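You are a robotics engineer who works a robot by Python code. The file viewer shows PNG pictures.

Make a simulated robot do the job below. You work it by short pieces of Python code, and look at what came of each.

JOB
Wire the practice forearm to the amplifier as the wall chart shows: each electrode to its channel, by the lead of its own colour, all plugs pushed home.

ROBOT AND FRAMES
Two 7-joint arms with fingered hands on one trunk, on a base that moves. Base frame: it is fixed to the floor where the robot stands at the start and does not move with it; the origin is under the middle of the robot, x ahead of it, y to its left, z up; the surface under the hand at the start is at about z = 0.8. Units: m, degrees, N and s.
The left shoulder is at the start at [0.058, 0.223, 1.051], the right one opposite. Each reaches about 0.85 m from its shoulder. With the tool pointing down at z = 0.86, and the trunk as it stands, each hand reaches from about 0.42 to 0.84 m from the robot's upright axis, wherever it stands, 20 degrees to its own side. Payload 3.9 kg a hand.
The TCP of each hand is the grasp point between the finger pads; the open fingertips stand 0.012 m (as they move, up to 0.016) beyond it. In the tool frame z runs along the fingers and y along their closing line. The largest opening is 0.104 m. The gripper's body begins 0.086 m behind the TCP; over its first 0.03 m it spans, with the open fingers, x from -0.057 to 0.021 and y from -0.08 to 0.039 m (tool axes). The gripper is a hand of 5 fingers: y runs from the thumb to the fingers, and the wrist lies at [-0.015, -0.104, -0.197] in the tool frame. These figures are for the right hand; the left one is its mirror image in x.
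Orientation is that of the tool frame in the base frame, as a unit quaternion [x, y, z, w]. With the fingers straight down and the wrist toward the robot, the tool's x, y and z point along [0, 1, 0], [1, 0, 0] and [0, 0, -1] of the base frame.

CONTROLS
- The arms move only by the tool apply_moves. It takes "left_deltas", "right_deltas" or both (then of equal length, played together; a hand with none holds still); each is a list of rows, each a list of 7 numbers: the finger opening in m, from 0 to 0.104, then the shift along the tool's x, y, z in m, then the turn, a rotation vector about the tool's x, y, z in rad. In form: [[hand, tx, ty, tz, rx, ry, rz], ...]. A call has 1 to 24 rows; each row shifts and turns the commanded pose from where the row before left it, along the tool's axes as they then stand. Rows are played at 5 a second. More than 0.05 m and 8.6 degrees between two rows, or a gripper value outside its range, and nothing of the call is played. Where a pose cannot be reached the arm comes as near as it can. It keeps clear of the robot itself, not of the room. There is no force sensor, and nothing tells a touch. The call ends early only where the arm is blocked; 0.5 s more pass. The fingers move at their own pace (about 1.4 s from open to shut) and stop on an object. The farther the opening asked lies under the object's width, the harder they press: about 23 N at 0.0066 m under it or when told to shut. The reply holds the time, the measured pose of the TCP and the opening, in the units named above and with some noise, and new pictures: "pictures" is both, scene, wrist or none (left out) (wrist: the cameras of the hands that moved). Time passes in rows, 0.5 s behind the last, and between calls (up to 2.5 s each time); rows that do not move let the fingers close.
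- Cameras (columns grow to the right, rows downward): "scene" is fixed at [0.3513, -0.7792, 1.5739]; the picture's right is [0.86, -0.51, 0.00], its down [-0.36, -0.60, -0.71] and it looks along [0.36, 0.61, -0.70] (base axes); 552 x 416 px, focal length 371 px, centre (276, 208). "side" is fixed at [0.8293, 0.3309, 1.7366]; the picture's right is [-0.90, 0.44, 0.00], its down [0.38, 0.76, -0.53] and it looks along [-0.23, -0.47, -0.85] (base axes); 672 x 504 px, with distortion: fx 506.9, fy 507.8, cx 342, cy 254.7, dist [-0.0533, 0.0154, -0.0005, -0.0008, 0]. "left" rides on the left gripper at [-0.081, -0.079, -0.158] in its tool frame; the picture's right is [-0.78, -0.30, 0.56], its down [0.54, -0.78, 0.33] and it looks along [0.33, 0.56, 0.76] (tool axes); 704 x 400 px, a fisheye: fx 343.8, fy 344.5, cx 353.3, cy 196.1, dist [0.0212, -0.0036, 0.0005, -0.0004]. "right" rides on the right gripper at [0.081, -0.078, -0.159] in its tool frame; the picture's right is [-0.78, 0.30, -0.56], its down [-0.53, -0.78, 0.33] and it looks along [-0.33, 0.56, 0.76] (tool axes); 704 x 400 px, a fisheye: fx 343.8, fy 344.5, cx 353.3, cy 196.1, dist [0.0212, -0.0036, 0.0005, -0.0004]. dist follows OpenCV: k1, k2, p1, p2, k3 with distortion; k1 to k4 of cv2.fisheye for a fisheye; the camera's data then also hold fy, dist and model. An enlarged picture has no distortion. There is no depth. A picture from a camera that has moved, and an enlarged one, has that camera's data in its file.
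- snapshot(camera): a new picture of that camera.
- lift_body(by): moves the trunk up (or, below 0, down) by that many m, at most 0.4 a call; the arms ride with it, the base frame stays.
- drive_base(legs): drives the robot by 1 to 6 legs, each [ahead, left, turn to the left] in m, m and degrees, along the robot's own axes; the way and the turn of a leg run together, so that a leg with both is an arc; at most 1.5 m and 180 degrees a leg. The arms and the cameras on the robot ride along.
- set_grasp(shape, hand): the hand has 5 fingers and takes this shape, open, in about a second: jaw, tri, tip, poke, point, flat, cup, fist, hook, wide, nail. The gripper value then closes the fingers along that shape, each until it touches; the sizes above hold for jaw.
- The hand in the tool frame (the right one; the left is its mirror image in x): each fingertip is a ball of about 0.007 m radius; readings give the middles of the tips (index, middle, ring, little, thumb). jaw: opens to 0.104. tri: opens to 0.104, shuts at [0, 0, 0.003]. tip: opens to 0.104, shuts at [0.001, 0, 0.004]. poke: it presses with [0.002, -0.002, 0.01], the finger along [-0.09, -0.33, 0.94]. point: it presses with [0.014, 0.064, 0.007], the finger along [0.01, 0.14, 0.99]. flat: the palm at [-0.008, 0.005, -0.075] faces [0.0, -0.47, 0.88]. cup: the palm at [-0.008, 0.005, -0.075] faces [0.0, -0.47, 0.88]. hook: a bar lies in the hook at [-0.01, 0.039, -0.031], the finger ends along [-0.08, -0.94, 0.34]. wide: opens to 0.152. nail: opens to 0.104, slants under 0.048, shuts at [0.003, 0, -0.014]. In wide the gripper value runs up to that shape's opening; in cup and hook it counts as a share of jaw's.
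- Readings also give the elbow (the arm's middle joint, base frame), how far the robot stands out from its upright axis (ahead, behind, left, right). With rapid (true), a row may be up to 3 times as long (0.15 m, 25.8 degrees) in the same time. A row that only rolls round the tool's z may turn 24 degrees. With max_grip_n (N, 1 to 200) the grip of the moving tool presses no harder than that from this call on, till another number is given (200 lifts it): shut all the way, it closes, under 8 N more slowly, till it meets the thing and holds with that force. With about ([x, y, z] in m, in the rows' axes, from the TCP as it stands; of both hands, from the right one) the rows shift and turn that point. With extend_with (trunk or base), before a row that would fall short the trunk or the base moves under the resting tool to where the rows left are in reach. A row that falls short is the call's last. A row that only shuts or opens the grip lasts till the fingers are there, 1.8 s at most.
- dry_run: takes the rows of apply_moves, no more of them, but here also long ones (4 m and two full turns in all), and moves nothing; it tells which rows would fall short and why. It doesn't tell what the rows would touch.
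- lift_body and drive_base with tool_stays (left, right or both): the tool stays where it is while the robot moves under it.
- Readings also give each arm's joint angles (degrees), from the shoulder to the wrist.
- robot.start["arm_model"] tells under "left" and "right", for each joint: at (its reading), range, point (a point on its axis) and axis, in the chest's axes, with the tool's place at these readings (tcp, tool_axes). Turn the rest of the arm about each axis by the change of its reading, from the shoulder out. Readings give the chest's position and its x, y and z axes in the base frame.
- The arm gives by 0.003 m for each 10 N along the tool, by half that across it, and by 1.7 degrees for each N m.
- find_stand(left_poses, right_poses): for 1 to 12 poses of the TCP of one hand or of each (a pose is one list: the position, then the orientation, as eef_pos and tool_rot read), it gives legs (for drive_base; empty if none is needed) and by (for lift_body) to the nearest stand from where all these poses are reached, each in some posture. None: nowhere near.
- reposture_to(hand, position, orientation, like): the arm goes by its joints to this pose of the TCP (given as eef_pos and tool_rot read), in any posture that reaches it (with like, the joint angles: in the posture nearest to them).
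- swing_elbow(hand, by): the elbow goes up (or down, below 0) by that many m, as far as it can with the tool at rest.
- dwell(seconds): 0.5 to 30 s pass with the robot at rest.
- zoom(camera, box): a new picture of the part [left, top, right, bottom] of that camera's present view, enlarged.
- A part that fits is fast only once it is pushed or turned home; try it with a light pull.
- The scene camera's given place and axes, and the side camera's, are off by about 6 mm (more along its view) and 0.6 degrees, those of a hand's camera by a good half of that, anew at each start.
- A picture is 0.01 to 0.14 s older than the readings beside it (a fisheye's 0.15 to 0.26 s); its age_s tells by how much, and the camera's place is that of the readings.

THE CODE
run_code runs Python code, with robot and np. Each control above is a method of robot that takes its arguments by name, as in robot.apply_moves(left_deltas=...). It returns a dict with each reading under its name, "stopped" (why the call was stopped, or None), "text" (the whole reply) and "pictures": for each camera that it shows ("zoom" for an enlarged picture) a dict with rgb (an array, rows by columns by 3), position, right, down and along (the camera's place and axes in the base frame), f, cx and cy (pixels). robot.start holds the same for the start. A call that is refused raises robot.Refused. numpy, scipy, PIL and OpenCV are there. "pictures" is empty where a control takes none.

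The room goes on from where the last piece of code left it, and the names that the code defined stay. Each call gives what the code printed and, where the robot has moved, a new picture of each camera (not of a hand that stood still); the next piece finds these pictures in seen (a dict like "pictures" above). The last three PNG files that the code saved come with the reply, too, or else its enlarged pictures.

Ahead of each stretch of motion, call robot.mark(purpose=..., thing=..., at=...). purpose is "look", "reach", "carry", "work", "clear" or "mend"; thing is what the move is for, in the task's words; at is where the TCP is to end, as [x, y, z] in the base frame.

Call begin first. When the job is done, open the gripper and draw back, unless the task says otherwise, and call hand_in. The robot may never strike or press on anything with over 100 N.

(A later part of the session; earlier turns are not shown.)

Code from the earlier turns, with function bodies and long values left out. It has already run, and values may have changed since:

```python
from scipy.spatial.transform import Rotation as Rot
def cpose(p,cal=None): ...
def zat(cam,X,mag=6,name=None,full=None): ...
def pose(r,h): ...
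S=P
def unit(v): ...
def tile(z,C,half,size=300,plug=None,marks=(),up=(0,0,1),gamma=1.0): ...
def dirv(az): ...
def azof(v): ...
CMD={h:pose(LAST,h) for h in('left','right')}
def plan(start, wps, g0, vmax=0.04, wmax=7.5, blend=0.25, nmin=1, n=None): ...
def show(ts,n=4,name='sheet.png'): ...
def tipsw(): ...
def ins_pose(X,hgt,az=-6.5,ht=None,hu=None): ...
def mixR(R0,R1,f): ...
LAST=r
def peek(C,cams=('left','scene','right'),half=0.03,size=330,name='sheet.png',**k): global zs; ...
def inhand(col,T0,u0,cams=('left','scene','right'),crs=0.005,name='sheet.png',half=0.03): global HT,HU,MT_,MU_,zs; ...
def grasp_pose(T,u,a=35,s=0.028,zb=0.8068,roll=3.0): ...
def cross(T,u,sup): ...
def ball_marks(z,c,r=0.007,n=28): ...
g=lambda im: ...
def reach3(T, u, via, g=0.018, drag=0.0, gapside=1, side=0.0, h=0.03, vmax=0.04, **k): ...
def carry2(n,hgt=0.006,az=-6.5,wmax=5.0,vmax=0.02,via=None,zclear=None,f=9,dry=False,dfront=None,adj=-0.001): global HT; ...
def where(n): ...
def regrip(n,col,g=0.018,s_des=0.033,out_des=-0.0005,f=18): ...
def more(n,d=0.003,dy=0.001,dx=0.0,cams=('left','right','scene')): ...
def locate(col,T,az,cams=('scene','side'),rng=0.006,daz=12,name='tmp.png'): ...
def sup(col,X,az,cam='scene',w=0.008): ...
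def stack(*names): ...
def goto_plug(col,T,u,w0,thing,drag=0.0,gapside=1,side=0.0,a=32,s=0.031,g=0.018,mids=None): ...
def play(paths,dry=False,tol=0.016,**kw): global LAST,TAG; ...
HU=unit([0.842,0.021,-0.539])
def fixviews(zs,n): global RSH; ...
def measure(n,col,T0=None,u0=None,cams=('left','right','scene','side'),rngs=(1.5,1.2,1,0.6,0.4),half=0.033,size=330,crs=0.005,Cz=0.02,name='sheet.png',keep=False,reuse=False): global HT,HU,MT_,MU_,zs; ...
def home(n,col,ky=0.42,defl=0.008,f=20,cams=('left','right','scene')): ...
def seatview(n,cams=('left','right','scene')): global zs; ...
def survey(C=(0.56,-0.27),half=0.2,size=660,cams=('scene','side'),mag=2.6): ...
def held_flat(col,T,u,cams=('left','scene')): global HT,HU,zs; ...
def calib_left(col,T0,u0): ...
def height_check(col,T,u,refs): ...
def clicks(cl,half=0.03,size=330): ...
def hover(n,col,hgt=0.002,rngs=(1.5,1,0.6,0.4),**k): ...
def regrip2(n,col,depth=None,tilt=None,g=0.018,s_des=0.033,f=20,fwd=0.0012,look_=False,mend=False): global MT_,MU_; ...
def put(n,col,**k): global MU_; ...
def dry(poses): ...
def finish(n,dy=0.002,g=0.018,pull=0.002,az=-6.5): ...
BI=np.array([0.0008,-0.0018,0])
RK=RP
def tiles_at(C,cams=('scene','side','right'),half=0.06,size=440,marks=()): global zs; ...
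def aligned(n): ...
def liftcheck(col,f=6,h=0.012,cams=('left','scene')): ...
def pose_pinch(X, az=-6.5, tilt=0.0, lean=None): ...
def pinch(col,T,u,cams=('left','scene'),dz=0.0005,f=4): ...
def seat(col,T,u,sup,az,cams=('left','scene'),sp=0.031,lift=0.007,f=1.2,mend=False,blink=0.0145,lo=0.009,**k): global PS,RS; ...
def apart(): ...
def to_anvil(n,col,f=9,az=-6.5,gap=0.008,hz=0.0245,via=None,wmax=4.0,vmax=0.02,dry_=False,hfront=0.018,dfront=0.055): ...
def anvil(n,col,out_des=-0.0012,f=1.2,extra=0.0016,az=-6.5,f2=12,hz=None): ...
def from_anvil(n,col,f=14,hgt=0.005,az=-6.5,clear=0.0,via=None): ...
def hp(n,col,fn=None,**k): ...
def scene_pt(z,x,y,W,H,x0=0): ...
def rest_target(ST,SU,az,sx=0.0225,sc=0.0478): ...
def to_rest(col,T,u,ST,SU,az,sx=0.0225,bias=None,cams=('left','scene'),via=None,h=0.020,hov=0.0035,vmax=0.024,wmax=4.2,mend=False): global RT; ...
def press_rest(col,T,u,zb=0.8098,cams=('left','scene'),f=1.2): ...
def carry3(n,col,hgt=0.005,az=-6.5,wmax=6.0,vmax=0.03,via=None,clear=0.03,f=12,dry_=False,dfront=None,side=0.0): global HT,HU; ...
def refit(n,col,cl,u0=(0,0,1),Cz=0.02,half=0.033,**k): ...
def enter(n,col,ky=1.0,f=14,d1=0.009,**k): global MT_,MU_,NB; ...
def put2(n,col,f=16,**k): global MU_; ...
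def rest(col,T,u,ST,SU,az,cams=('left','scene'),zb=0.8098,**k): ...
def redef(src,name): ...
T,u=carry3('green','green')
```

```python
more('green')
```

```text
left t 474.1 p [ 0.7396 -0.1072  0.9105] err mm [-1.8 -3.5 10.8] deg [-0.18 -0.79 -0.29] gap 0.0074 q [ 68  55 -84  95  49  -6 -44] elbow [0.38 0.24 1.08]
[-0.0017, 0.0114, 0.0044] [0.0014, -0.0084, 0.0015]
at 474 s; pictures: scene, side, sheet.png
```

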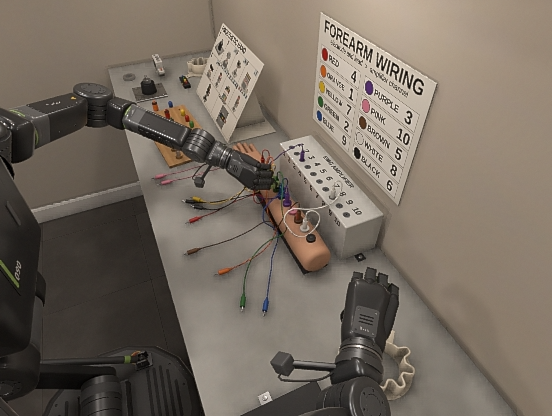

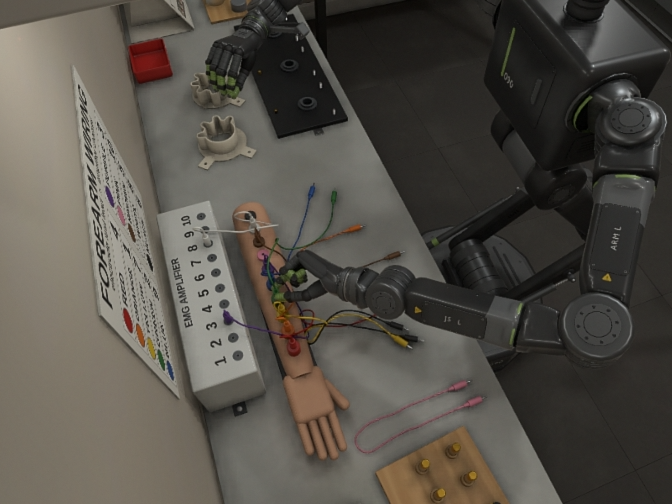

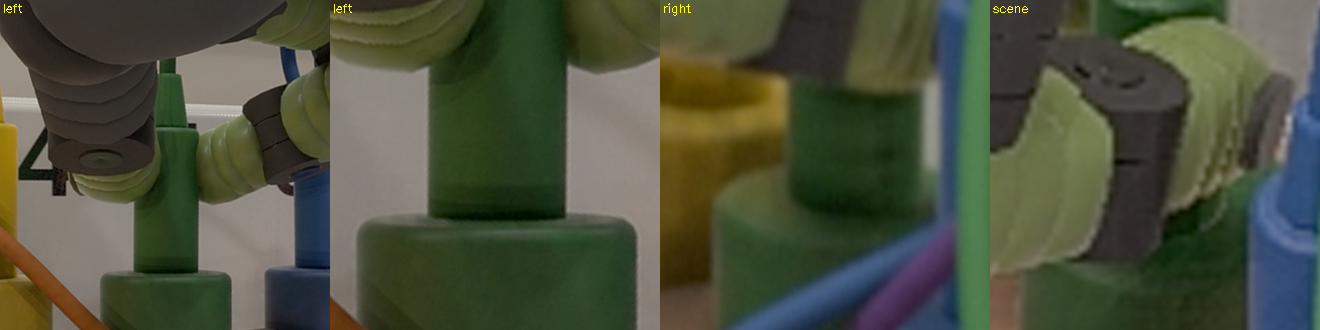

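```python
survey(C=(0.58,-0.22),half=0.2)
```

```text
at 474 s; pictures: sheet.png
```

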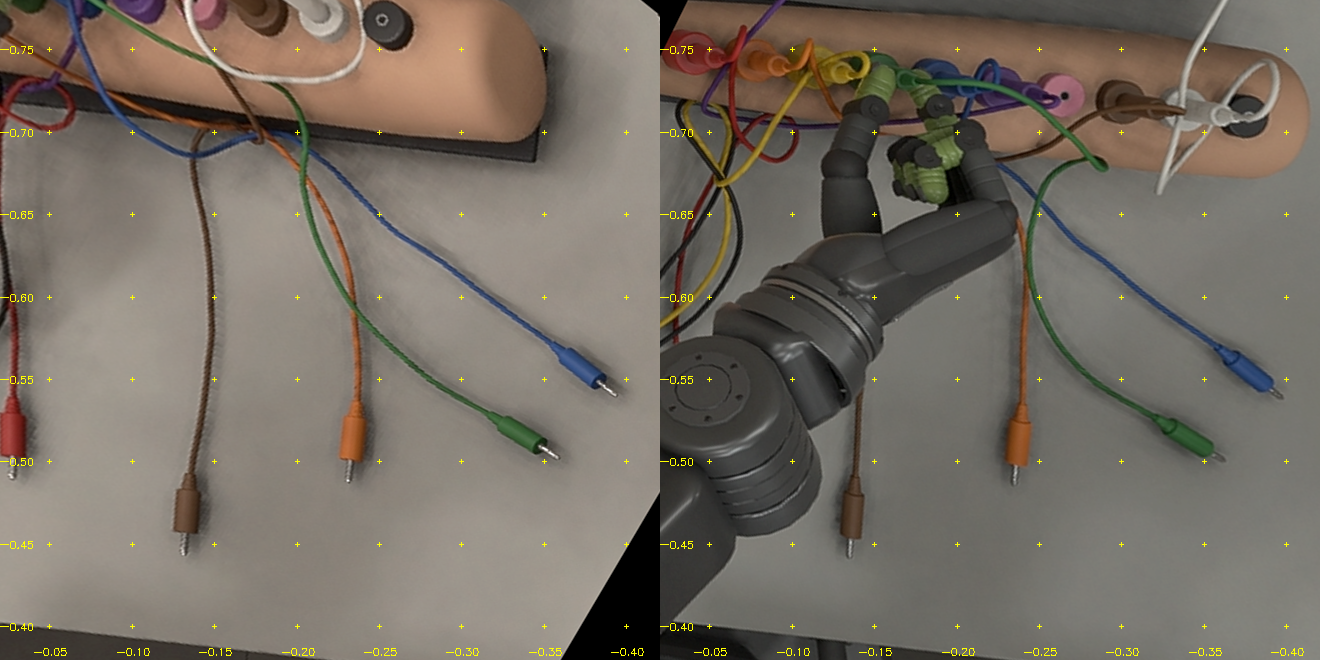

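```python
T,u=locate('green',(0.501,-0.358),237)
ST,SU=locate('orange',(0.487,-0.232),177,name='tmp2.png'); stack('tmp.png','tmp2.png')
p0,R0=CMD['left']; pm,_=pose(LAST,'left'); w0=(pm-dirv(-6.5)*0.035+[0,0,0.018],R0,0.018)
pg,Rg=grasp_pose(T-BI,u,a=32,s=0.031)
def via_yaw(w0,pg,Rg,azm=200,g=0.018):
    p0,R0=w0[0],w0[1]; Rm=RK(azm); m1=p0+(pg-p0)*0.35; m1[2]=max(0.935,p0[2]-0.01); m2=p0+(pg-p0)*0.75; m2[2]=0.885
    return [w0,(m1,mixR(R0,Rm,0.45),g),(m2,Rm,g)]
via=via_yaw(w0,pg,Rg)
path=plan(CMD['left'],via+[(pg+[0,0,0.044],Rg,0.018),(pg,Rg,0.018)],0.018,vmax=0.04,wmax=7.3,blend=0.5)
r=play({'left':path},dry=True)
Tt,ut=rest_target(ST,SU,243); print(Tt)
```

```text
lying green tip [ 0.5012 -0.3612  0.8052] az 238.2 score 1.60 [[23, 4, 6, 3], [17, 10, 8, 5]] [0.2, 0.2]
lying orange tip [ 0.4865 -0.2328  0.8052] az 173.7 score 1.87 [[23, 13, 6, 3], [17, 2, 9, 5]] [0.2, 0.2]
DRY 23 every row is in reach
left fingertips at the last pose, as now bent (base frame): [[0.526, -0.34, 0.807], [0.538, -0.299, 0.856], [0.545, -0.283, 0.853], [0.551, -0.271, 0.851], [0.511, -0.327, 0.809]]
[ 0.4874 -0.2775  0.802 ]
at 474 s; pictures: scene, side, sheet.png
```

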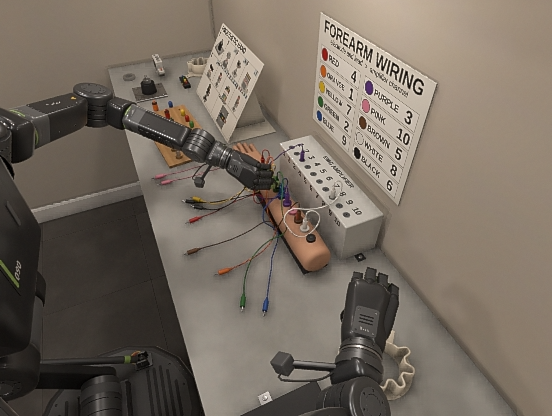

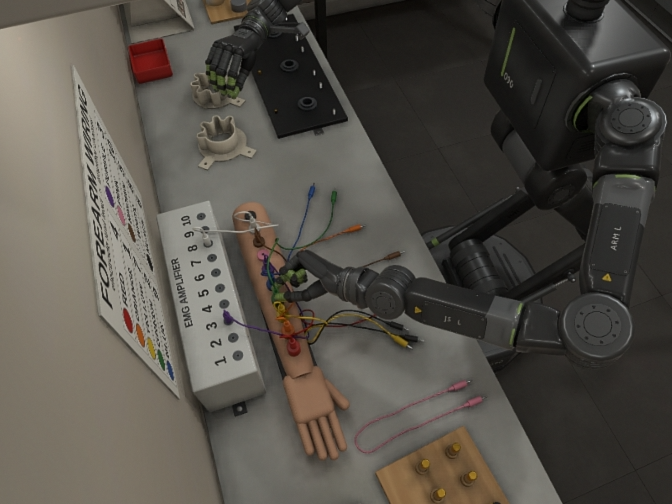

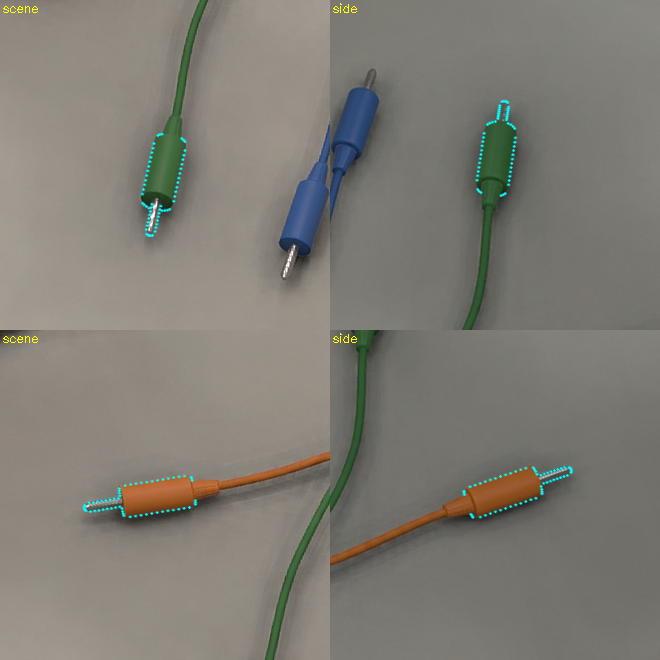

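```python
w0=finish('green')
robot.mark(purpose='reach',thing='other plug of the green lead',at=list(map(float,pg)))
Tg,ug=reach3(T-BI,u,via_yaw(w0,pg,Rg),a=32,s=0.031,g=0.018)
T,u=Tg+BI,ug; print(LAST['left_fingertips'][0],LAST['left_fingertips'][4])
peek(T+u*0.028,cams=('left','scene'),half=0.03,name='tmp.png'); seatview('green',cams=('right','scene','side')); stack('tmp.png','sheet.png')
```

```text
left t 475.8 p [ 0.7417 -0.108   0.9119] err mm [ 0.3 -2.3  2. ] deg [ 0.36 -0.24 -0.26] gap 0.0161 q [ 69  56 -84  96  49  -8 -44] elbow [0.39 0.24 1.08]
left t 482.1 p [ 0.5182 -0.3329  0.8115] err mm [-0.9 -1.4  2.1] deg [ 0.17 -0.41 -0.28] gap 0.0178 q [ 65  30 -88 101  49 -40  70] elbow [0.44 0.11 1.02]
26 tips z [0.8073 0.8096] mid - plug [ 0.4 -1.6  3.3]
[0.001, 0.0162, 0.0034] [-0.0011, -0.0158, 0.0038]
Traceback (most recent call last):
  File "code214", line 5, in <module>
    peek(T+u*0.028,cams=('left','scene'),half=0.03,name='tmp.png'); seatview('green',cams=('right','scene','side')); stack('tmp.png','sheet.png')
                                                                    ~~~~~~~~^^^^^^^^^^^^^^^^^^^^^^^^^^^^^^^^^^^^^^^
  File "code141", line 43, in seatview
    zs=look(S[n],cams); show([tile(zs['left'],S[n]+[0,0,0.018],0.03,330,gamma=0.7)]+[tile(z,S[n]+[0,0,0.003],0.014,330,gamma=0.7) for z in zs.values()])
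                                   ~~^^^^^^^^
KeyError: 'left'
at 482 s; pictures: scene, left, side, tmp.png
```

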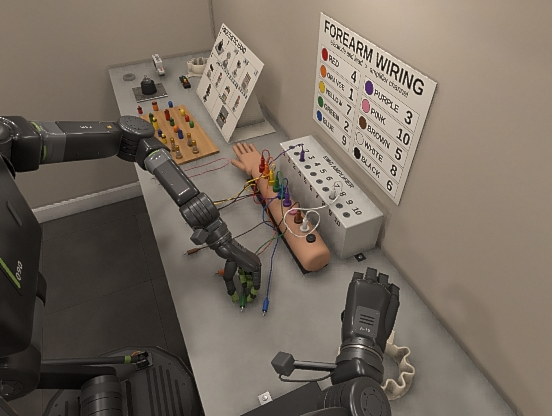

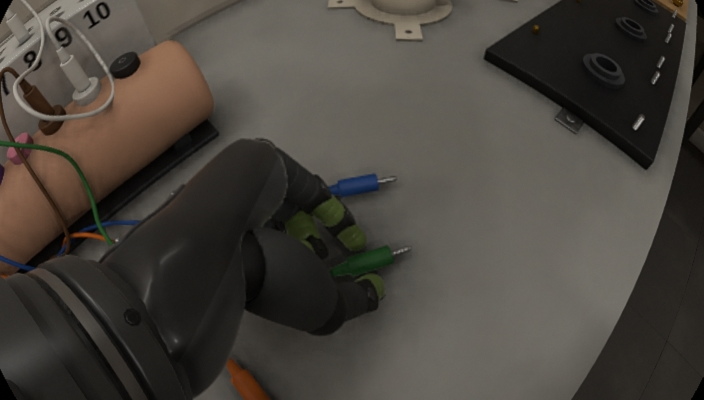

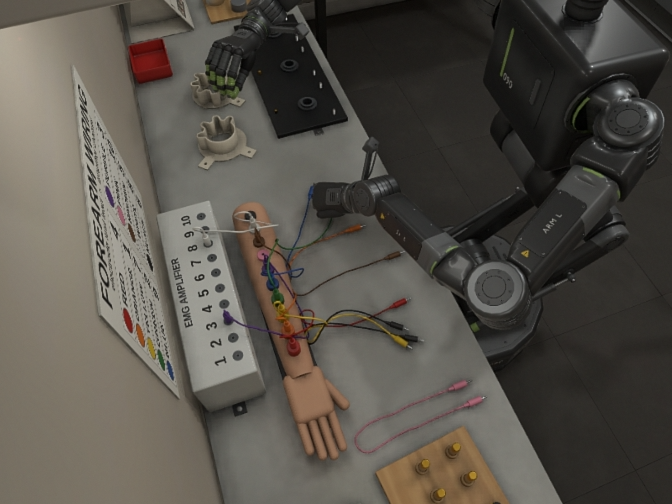

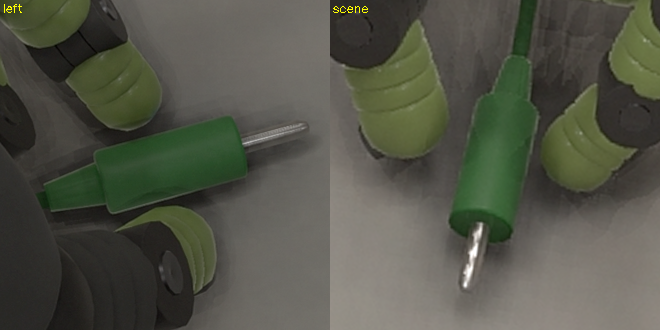

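```python
T,u=pinch('green',T,u); print(LAST['left_fingertips'][0],LAST['left_fingertips'][4])
```

```text
left t 483.5 p [ 0.5185 -0.3324  0.8115] err mm [-0.6 -0.9  2.6] deg [ 0.17 -0.41 -0.28] gap 0.0146 q [ 65  30 -88 101  49 -40  70] elbow [0.44 0.11 1.02]
[[13, 14, 10, 2], [8, 1, 5, 2]] T [ 0.5    -0.359   0.8056] az 236.0 pinch at 31.2 off [2.2 0.2 3.5] apart 21.1 z [0.8086 0.8108]
[-0.0011, 0.0103, 0.0035] [-0.0012, -0.0108, 0.0022]
at 484 s; pictures: scene, left, side, sheet.png
```

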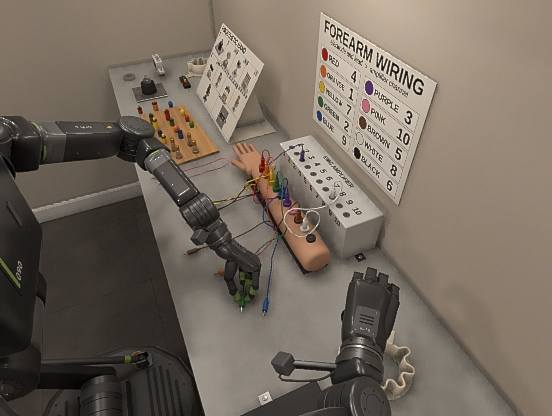

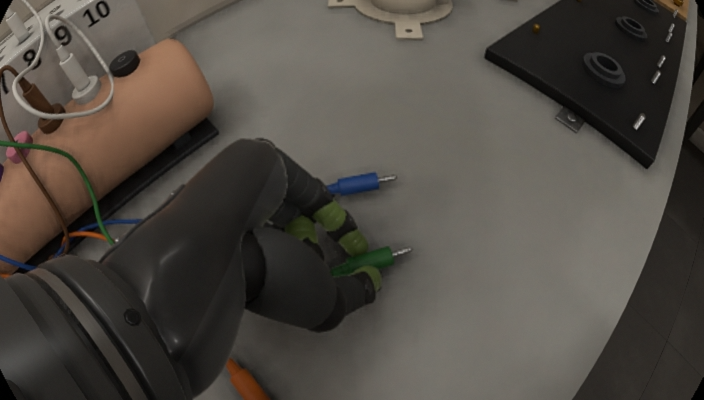

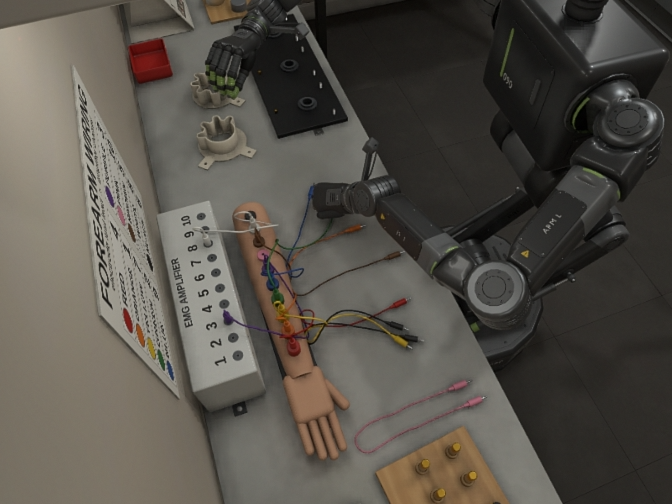

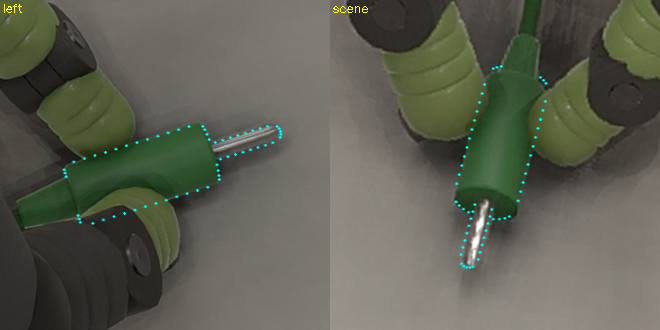

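```python
def settle(col,T,u,d=0.003,f=1.2):
    p0,R0=CMD['left']; robot.mark(purpose='work',thing='%s plug: tips down round it'%col,at=list(map(float,pose(LAST,'left')[0]-[0,0,0.001])))
    play({'left':[(p0+np.array([0.0,0.0007,-d])*k,R0,0.0) for k in (0.5,1,1)]},max_grip_n=f)
    print(LAST['left_fingertips'][0],LAST['left_fingertips'][4])
    return held_flat(col,T,u)
T,u=settle('green',T,u)
```

```text
left t 484.6 p [ 0.5188 -0.3323  0.8111] err mm [-0.3 -1.5  5.2] deg [-0.12 -0.57 -0.19] gap 0.0146 q [ 65  30 -88 101  49 -39  70] elbow [0.44 0.11 1.02]
[-0.0011, 0.0103, 0.0035] [-0.0019, -0.0115, 0.0027]
[[14, 13, 12, 2], [9, 0, 4, 3]] T [ 0.4999 -0.3587  0.8056] az 235.8 pinch at 30.9 off [1.6 0.  2.5] apart 21.8 z [0.8083 0.8103]
at 485 s; pictures: scene, side, sheet.png
```

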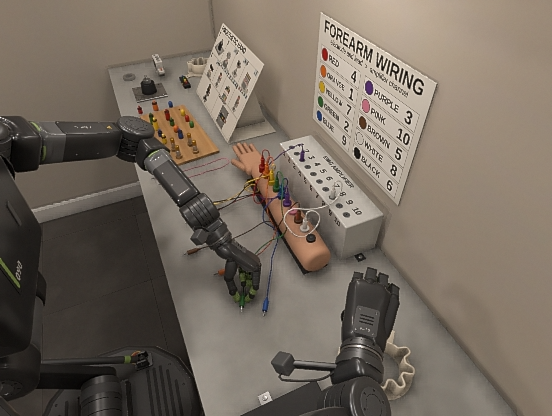

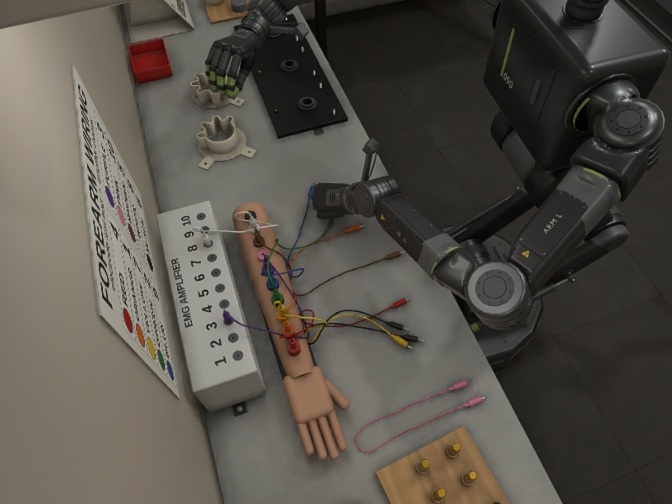

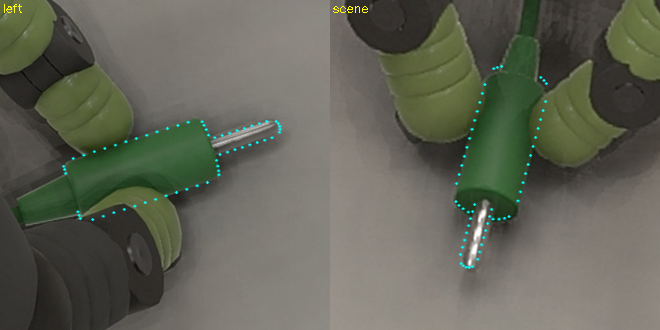

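```python
T,u=to_rest('green',T,u,ST,SU,240,h=0.021,vmax=0.016,wmax=3.8,f=5,bias=(-0.0005,0.0,0.001))
print(LAST['left_fingertips'][0],LAST['left_fingertips'][4])
```

```text
left t 486.9 p [ 0.5007 -0.2507  0.8185] err mm [-0.6  0.1  0.2] deg [ 0.21  0.1  -0.52] gap 0.0098 q [ 68  38 -91 117  36 -58  78] elbow [0.43 0.16 1.05]
[[11, 13, 11, 3], [2, 4, 2, 1]] voff [0.3, 0.0]
in hand [-25.   -2.4  24.7] [ 0.857  0.093 -0.507] lean 30.6 pinch at 31.7 off [3.2 1.  5.6] tips apart 22.4
relief off target [ 0.8 -1.  -1.1] pitch 13.8 az 236.6
[-0.0014, 0.0107, 0.0036] [-0.0006, -0.0117, 0.0024]
at 487 s; pictures: scene, left, side, sheet.png
```

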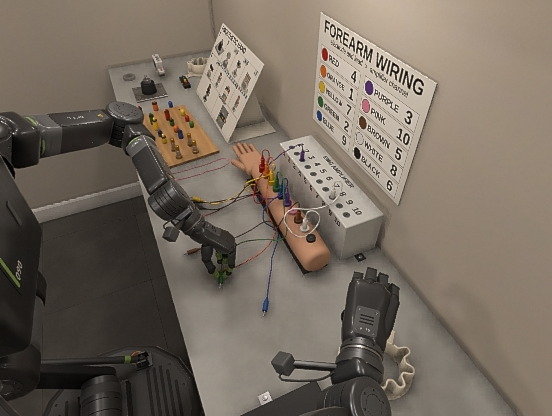

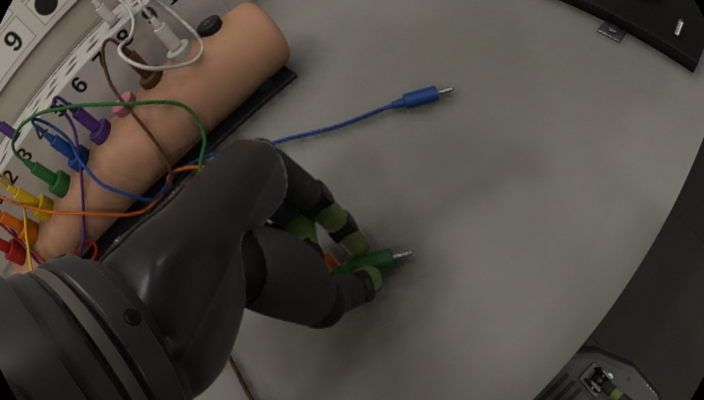

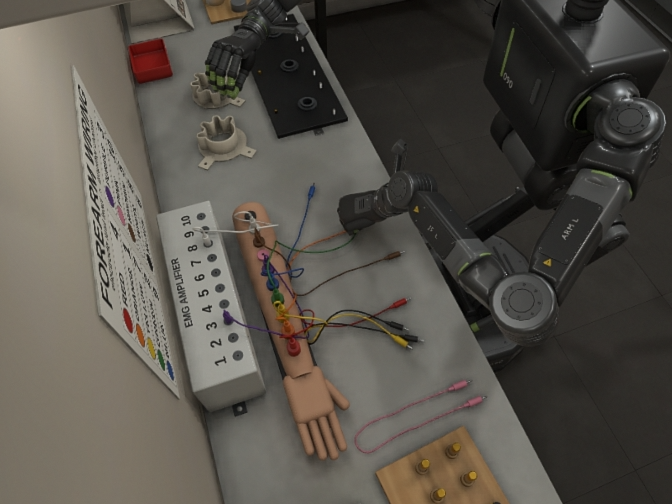

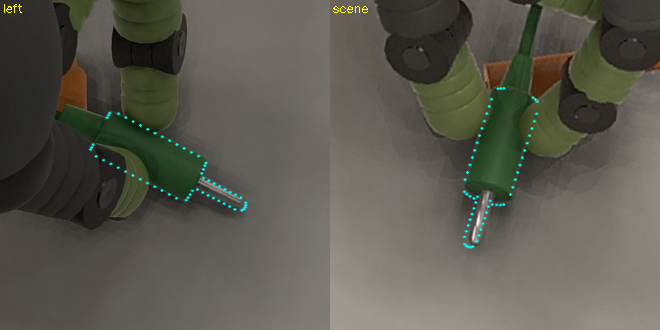

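```python
T,u=press_rest('green',T,u,zb=0.8098)
```

```text
down 6.9
left t 488.3 p [ 0.4992 -0.2505  0.8145] err mm [-1.5 -0.4  3.1] deg [ 0.21  0.1  -0.52] gap 0.0091 q [ 67  38 -91 117  36 -57  78] elbow [0.43 0.16 1.04]
[-0.0014, 0.0107, 0.0036] [-0.0009, -0.012, 0.0035] z [0.811  0.8119]
[[17, 13, 11, 3], [5, 4, 5, 2]] voff [0.2, 0.0]
in hand [-26.7  -2.6  20.5] [ 0.875  0.08  -0.478] lean 28.6 pinch at 30.6 off [1.2 0.5 2.3] tips apart 22.7
pitch 11.7, heights [5.2, 8.8, 11.7]
at 488 s; pictures: scene, left, side, sheet.png
```

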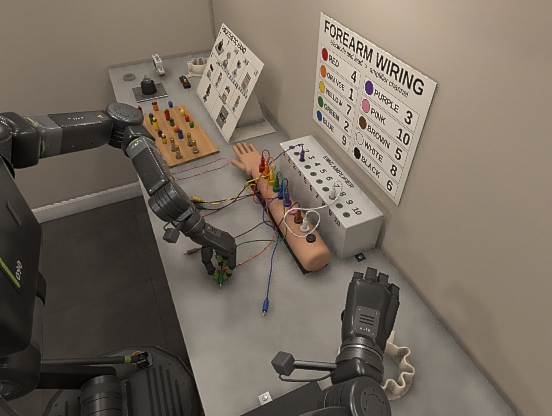

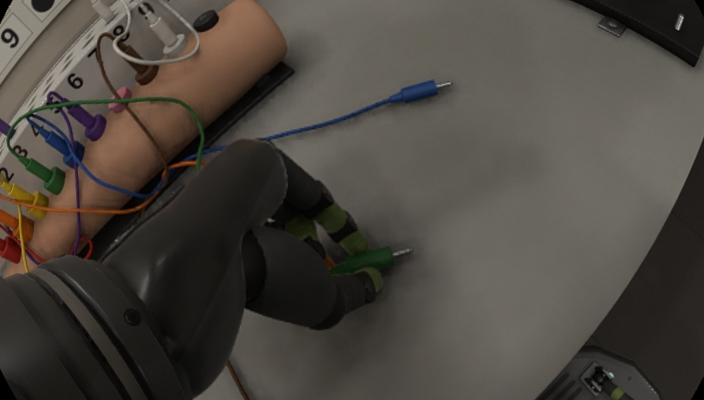

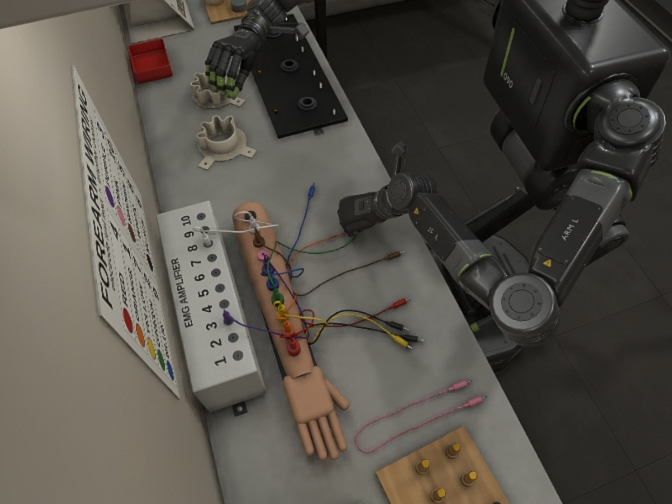

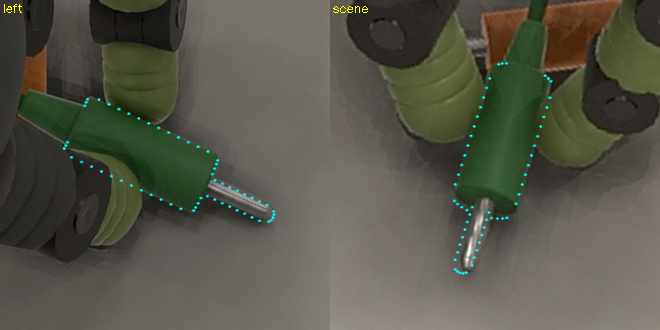

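```python
def press_more(col,T,u,d=0.002,cams=('left','scene'),f=1.0):
    p0,R0=CMD['left']
    play({'left':[(p0+np.array([0,0.0004,-d])*k,R0,0.0) for k in (0.6,1,1)]},max_grip_n=f)
    print(LAST['left_fingertips'][0],LAST['left_fingertips'][4],'z',tipsw()[:,2].round(4))
    T,u=inhand(col,T,u,cams=cams,crs=0.0015,half=0.03); print('pitch %.1f, heights'%np.degrees(np.arcsin(u[2])),[round(float(T[2]+u[2]*k-0.8)*1000,1) for k in (0.014,0.03,0.046)]); return T,u
T,u=press_more('green',T,u)
```

```text
left t 489.4 p [ 0.5011 -0.25    0.8121] err mm [ 0.4 -0.3  2.7] deg [ 0.07 -0.22 -0.05] gap 0.0091 q [ 66  38 -91 117  35 -57  79] elbow [0.43 0.16 1.04]
[-0.0014, 0.0107, 0.0036] [-0.0011, -0.0123, 0.0033] z [0.8087 0.8097]
[[17, 16, 10, 3], [7, 10, 1, 4]] voff [0.8, 0.0]
in hand [-27.   -2.3  19.2] [ 0.862  0.067 -0.503] lean 30.3 pinch at 30.3 off [0.3 0.5 0.6] tips apart 23.0
pitch 13.4, heights [4.8, 8.5, 12.2]
at 489 s; pictures: scene, side, sheet.png
```

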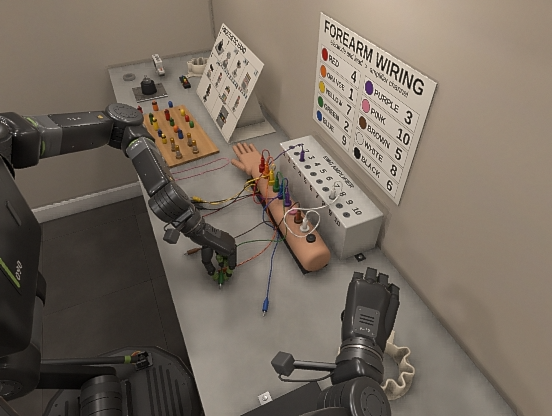

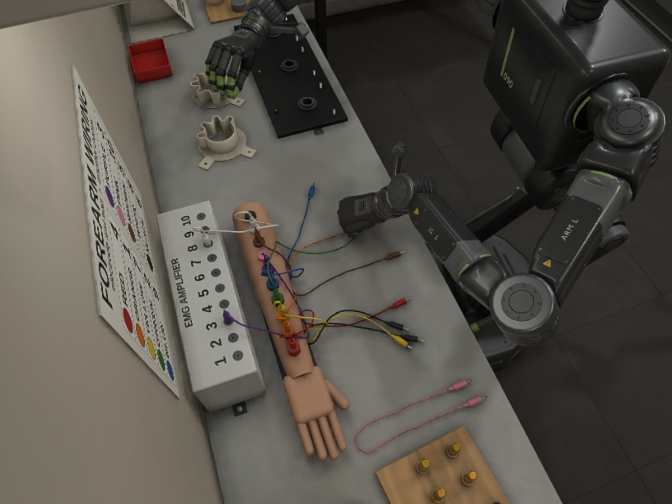

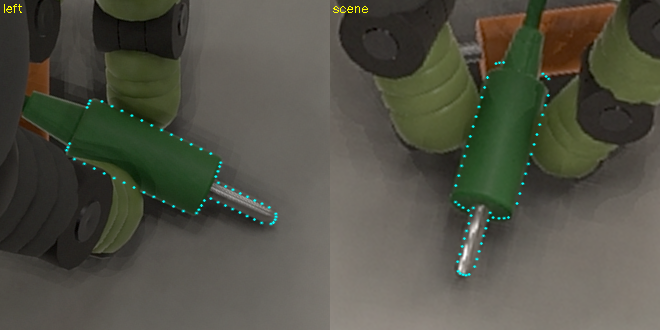

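```python
C=S[2]+[-0.04,0,0.01]
mk=[S[2],S[2]+[0,0,0.035],S[2]+[-0.03,0,0.035],S[2]+[-0.06,0,0.035],S[2]+[-0.09,0,0.035]]
show([tile(zat(c,C,4),C,0.11,440,marks=mk,gamma=0.7) for c in ('scene','right','side')],3)
```

```text
at 489 s; pictures: sheet.png
```

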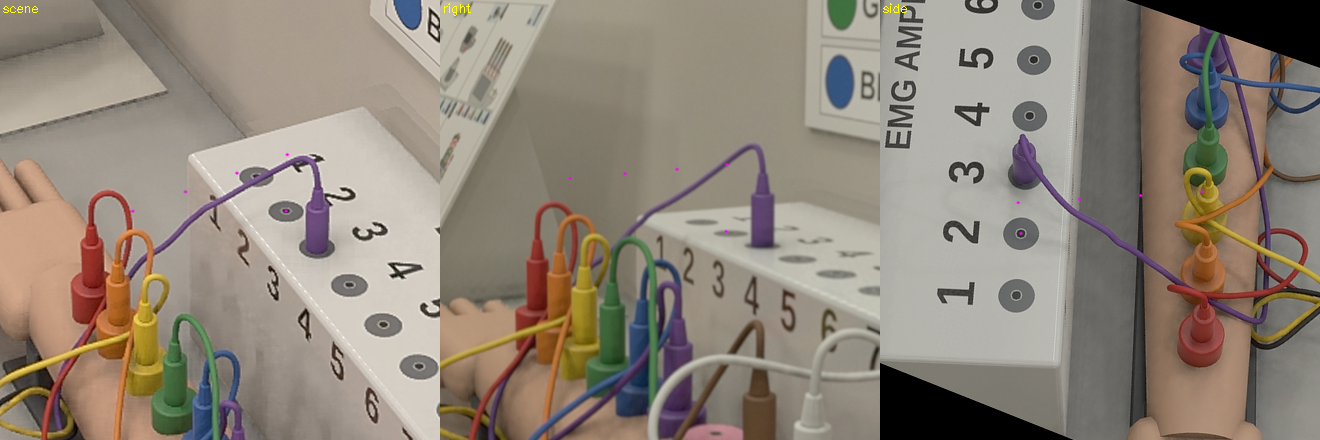

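```python
zz_={c:zat(c,C,4) for c in ('scene','right','side')}
for z in zz_.values(): tile(z,C,0.11,440)
def tray(z,ij):
    C_,e1,e2,half,res=z['tile']; X=C_+e1*(ij[0]*res-half)+e2*(ij[1]*res-half); o=cpose(z)[0]; return o,unit(X-o)
def curve3(zA,ptsA,zB,polyB):
    polyB=np.array(polyB,float); t=np.linspace(0,len(polyB)-1,200); PB=np.c_[np.interp(t,range(len(polyB)),polyB[:,0]),np.interp(t,range(len(polyB)),polyB[:,1])]; out=[]
    for a in ptsA:
        o,d=tray(zA,a); best=None
        for b in PB:
            o2,d2=tray(zB,b); n=np.cross(d,d2); e=abs((o2-o)@n)/np.linalg.norm(n)
            if best is None or e<best[0]: s=np.cross(o2-o,d2)@n/(n@n); best=(e,o+d*s)
        out.append(best[1]); print(best[1].round(3),'%.1f'%(best[0]*1000))
    return out
_=curve3(zz_['side'],[(155,170),(175,195),(200,213),(235,238),(270,262),(300,285)],zz_['right'],[(310,146),(296,157),(280,170),(245,195),(205,215),(185,238),(158,262)])
print(S[2],S[3],S[1])
```

```text
[ 0.836 -0.067  0.966] 0.1
[ 0.827 -0.058  0.956] 0.1
[ 0.815 -0.052  0.947] 0.1
[ 0.798 -0.042  0.935] 0.1
[ 0.78  -0.036  0.918] 0.1
[ 0.766 -0.024  0.913] 16.7
[ 0.8449 -0.0518  0.9282] [ 0.8412 -0.0856  0.9283] [ 0.8489 -0.0181  0.9282]
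at 489 s; pictures: 1808_zoom.png, 1810_zoom.png, 1812_zoom.png
```

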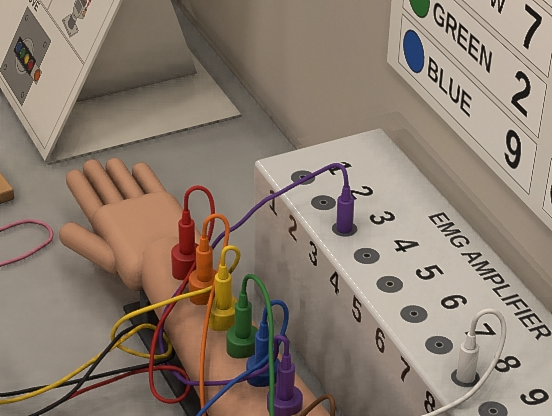

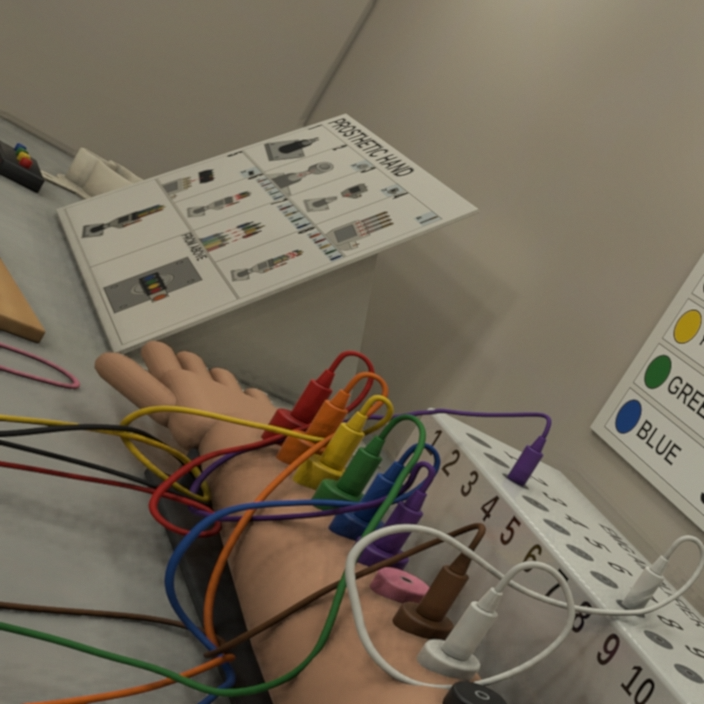

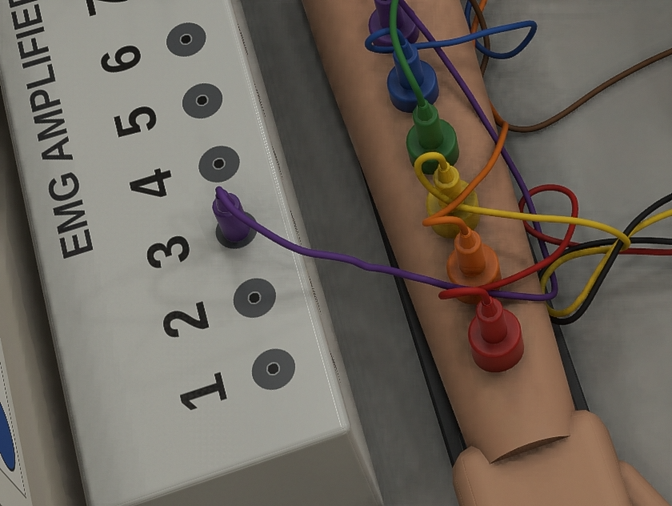

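```python
def via_back(n,azm=200,hgt=0.005,clear=0.03,f1=(0.1,0.45),az=-6.5):
    p0,R0=CMD['left']; p1,R1=ins_pose(S[n],hgt); amp=not isinstance(n,str); front=p1-dirv(az)*(0.15 if amp else 0.06); front[2]=p1[2]+clear
    Ra=Rot.from_rotvec([0,0,np.radians(azm-(azof(-(R0@HU))%360))]).as_matrix()@R0; pl=p0+[0,0,0.014]
    a=pl+(front-pl)*f1[0]; a[2]=pl[2]+0.04; m=pl+(front-pl)*f1[1]; m[2]=pl[2]+(front[2]-pl[2])*0.75
    return [(a,Ra),(m,mixR(Ra,R1,0.5))]
via=via_back(2,clear=0.045)
r=carry3(2,'green',via=via,clear=0.045,dry_=True)
if r['text'].startswith('every row'): T,u=carry3(2,'green',via=via,clear=0.045)
```

```text
DRY 32 every row is in reach
left fingertips at the last pose, as now bent (base frame): [[0.843, -0.064, 0.967], [0.803, -0.043, 1.002], [0.805, -0.039, 1.02], [0.805, -0.037, 1.033], [0.845, -0.04, 0.967]]
left t 496.4 p [ 0.8404 -0.0523  0.9691] err mm [-1.  -1.2  2.8] deg [ 0.23 -0.56 -0.01] gap 0.0077 q [  75   48  -75   69  122  -26 -116] elbow [0.42 0.21 1.1 ]
32 [-0.0014, 0.0107, 0.0036] [0.0003, -0.0122, 0.0027]
L [-0.5 -1.3  0.4] 0.46 0.33  | R [ 1.1 -0.8 -0.2] 0.30 0.30 NO | 
inliers [[15, 16, 10, 5], [1, 5, 0, 3], [3, 8, 2, 0], [16, 0, 4, 0]] voff [0.15, 0.24, 0.08, 0.07]
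in hand lean 30.3 skew 4.5 pinch at 30.8 out 0.1 | TIP-HOLE mm [-1.54  1.12  7.93] tilt deg [-0.6 -1.8] tool-CMD [-2.  -0.4  2.6]
at 496 s; pictures: scene, left, side, sheet.png
```

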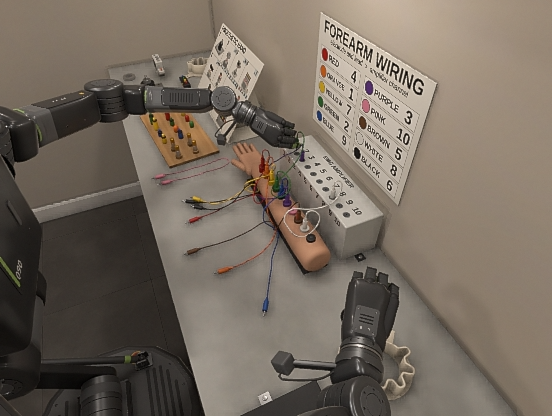

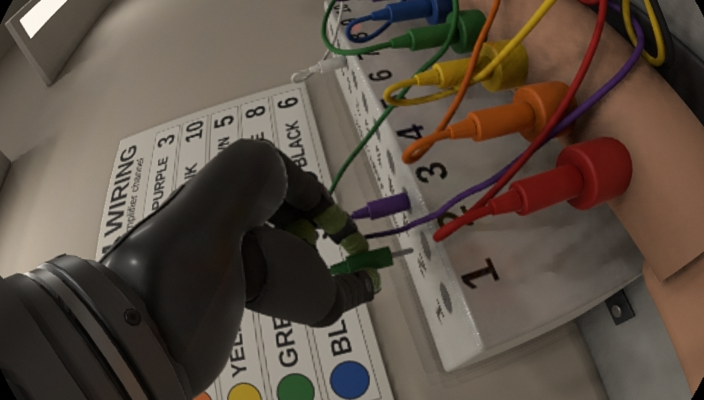

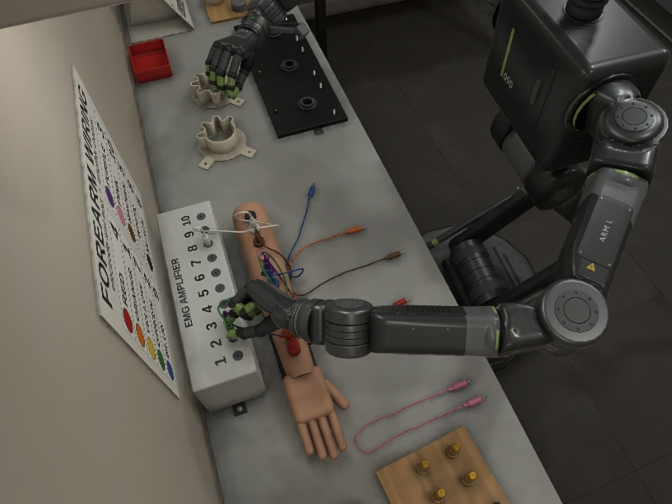

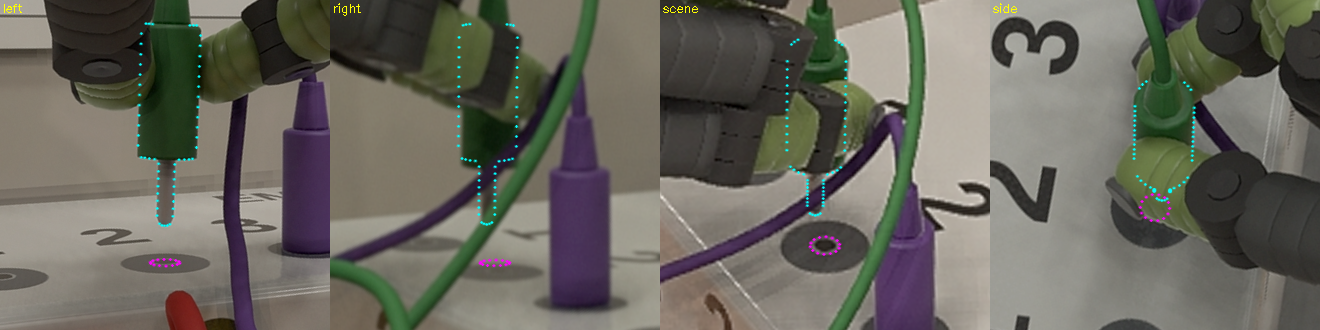

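```python
hp(2,'green')
```

```text
left t 497.3 p [ 0.8431 -0.0518  0.9642] err mm [-0.2 -0.5  3.8] deg [ 0.26 -0.48 -0.12] gap 0.0077 q [  74   48  -74   67  126  -27 -120] elbow [0.41 0.2  1.09]
L [-0.7 -0.4 -2.4] 0.34 0.27  | R [ 1.8 -1.3 -0.4] 0.29 0.29 NO | 
inliers [[13, 16, 10, 5], [4, 7, 0, 1], [4, 10, 1, 0], [18, 5, 1, 1]] voff [0.1, 0.05, 0.04, 0.04]
in hand lean 30.4 skew 4.4 pinch at 30.8 out 0.2 | TIP-HOLE mm [0.8  0.09 4.37] tilt deg [-0.1  0.1] tool-CMD [-1.3 -0.2  5. ]
left t 499.0 p [ 0.8408 -0.0509  0.9515] err mm [-1.8 -0.7  4.5] deg [ 0.23 -0.32 -0.13] gap 0.005 q [  72   47  -73   67  126  -27 -121] elbow [0.42 0.2  1.08]
[-0.0025  0.0114  0.0047] [ 0.0017 -0.0087  0.0031] apart 20.6
L [1.1 1.8 0.4] 0.28 0.25 NO | R [-1.6  1.  -0.5] 0.26 0.26 NO | 
inliers [[9, 7, 3, 1], [4, 1, 0, 2], [4, 4, 3, 0], [0, 0, 5, 0]] voff [0.49, 0.71, 0.02, 0.0]
in hand lean 30.5 skew 8.9 pinch at 27.9 out -0.5 | TIP-HOLE mm [-1.57  0.18 -7.54] tilt deg [-0.7 -4.5] tool-CMD [-2.3 -2.   3.6]
shift [ 1.5 -2.4  3.7] unload [-1.5 -0.2  4.1]
left t 502.2 p [ 0.8421 -0.054   0.9586] err mm [-0.5 -1.2  3.8] deg [ 0.34 -0.33 -0.33] gap 0.0003 q [  73   48  -74   67  125  -27 -119] elbow [0.42 0.2  1.09]
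[-0.0015  0.0093  0.0047] [ 0.0006 -0.0108  0.0022] apart 20.4
left t 503.6 p [ 0.8431 -0.0523  0.9511] err mm [ 0.4 -2.6  8.8] deg [ 0.12 -0.57 -0.18] gap 0.0003 q [  72   47  -72   66  126  -27 -122] elbow [0.41 0.2  1.08]
D 12.5 [-0.0015, 0.0093, 0.0047] [0.0006, -0.0108, 0.0022]
at 504 s; pictures: scene, left, side, sheet.png
```

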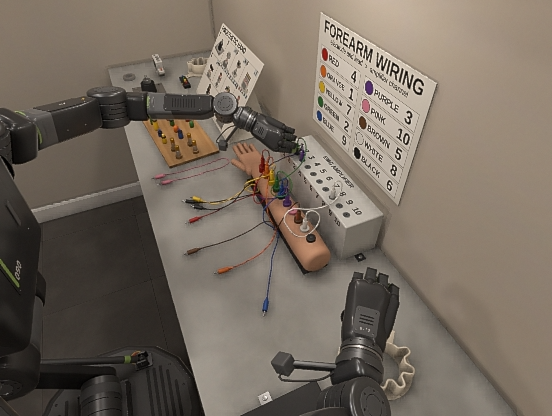

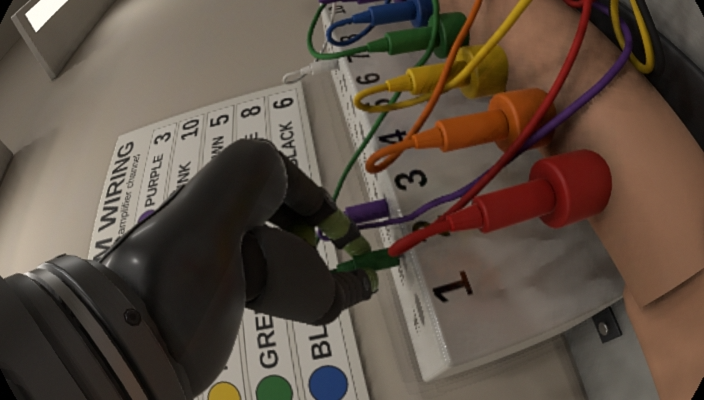

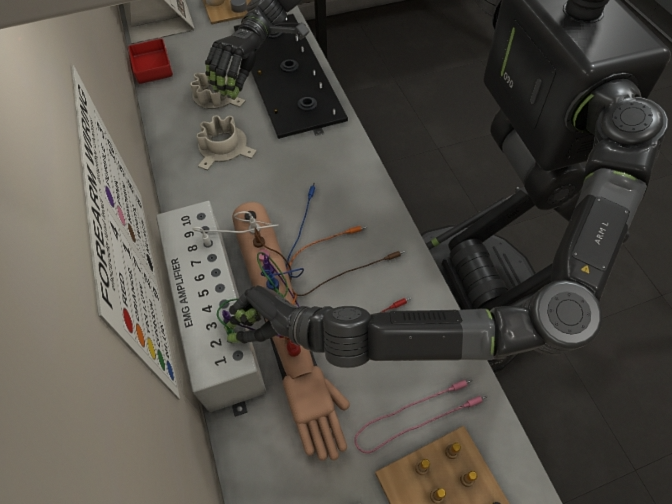

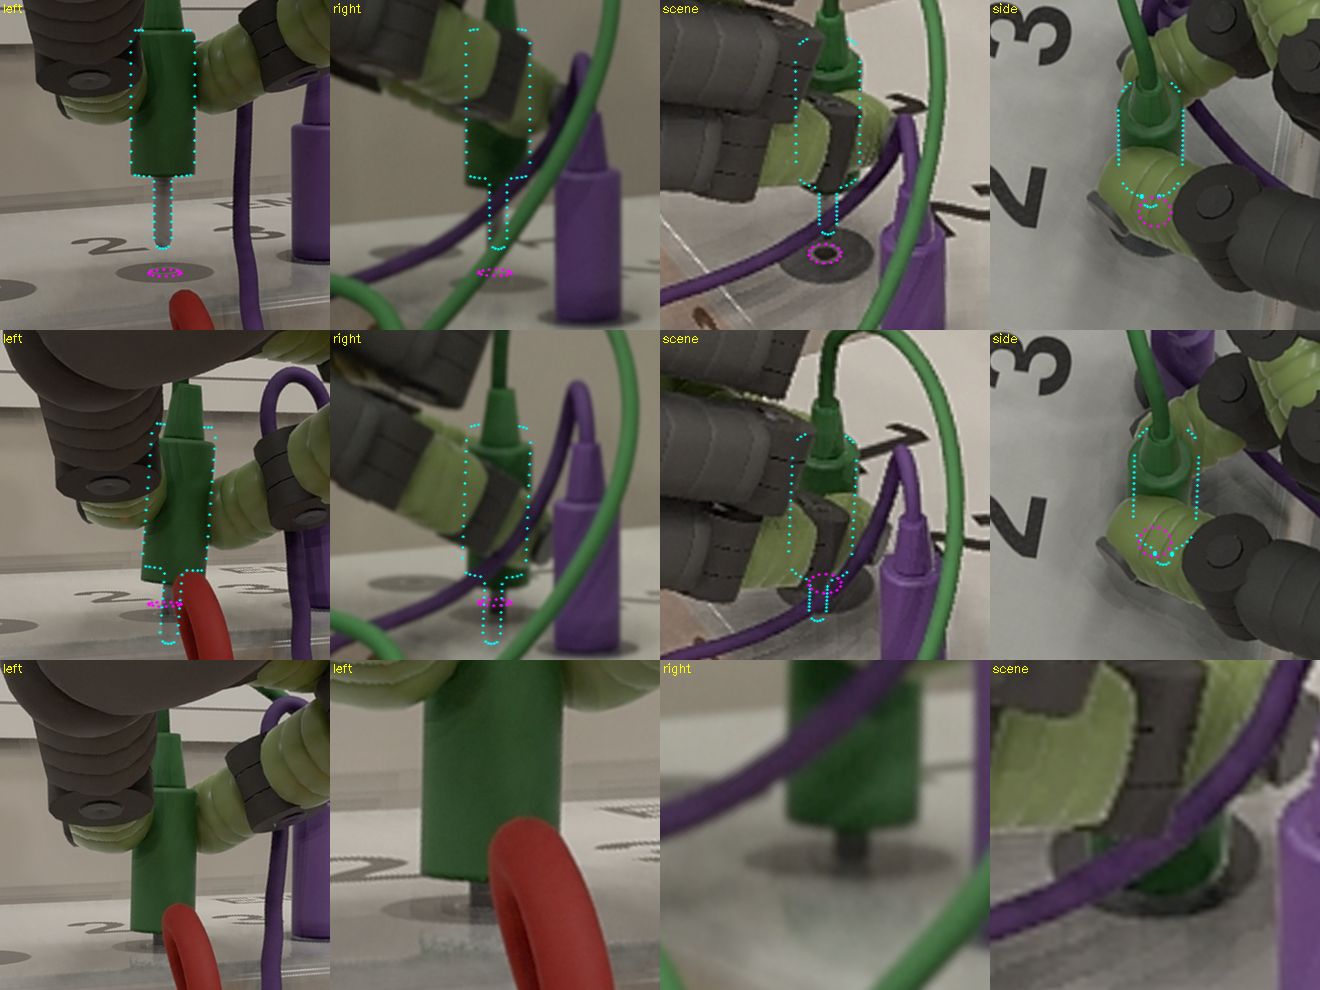

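```python
more(2,d=0.0032,dy=0.0012)
```

```text
left t 504.2 p [ 0.8428 -0.052   0.9506] err mm [ 0.1 -3.5 11.5] deg [ 0.01 -0.72 -0.23] gap 0.0003 q [  71   47  -71   66  126  -27 -122] elbow [0.42 0.2  1.08]
[-0.0015, 0.0093, 0.0047] [0.0012, -0.0111, 0.0021]
at 504 s; pictures: scene, side, sheet.png
```

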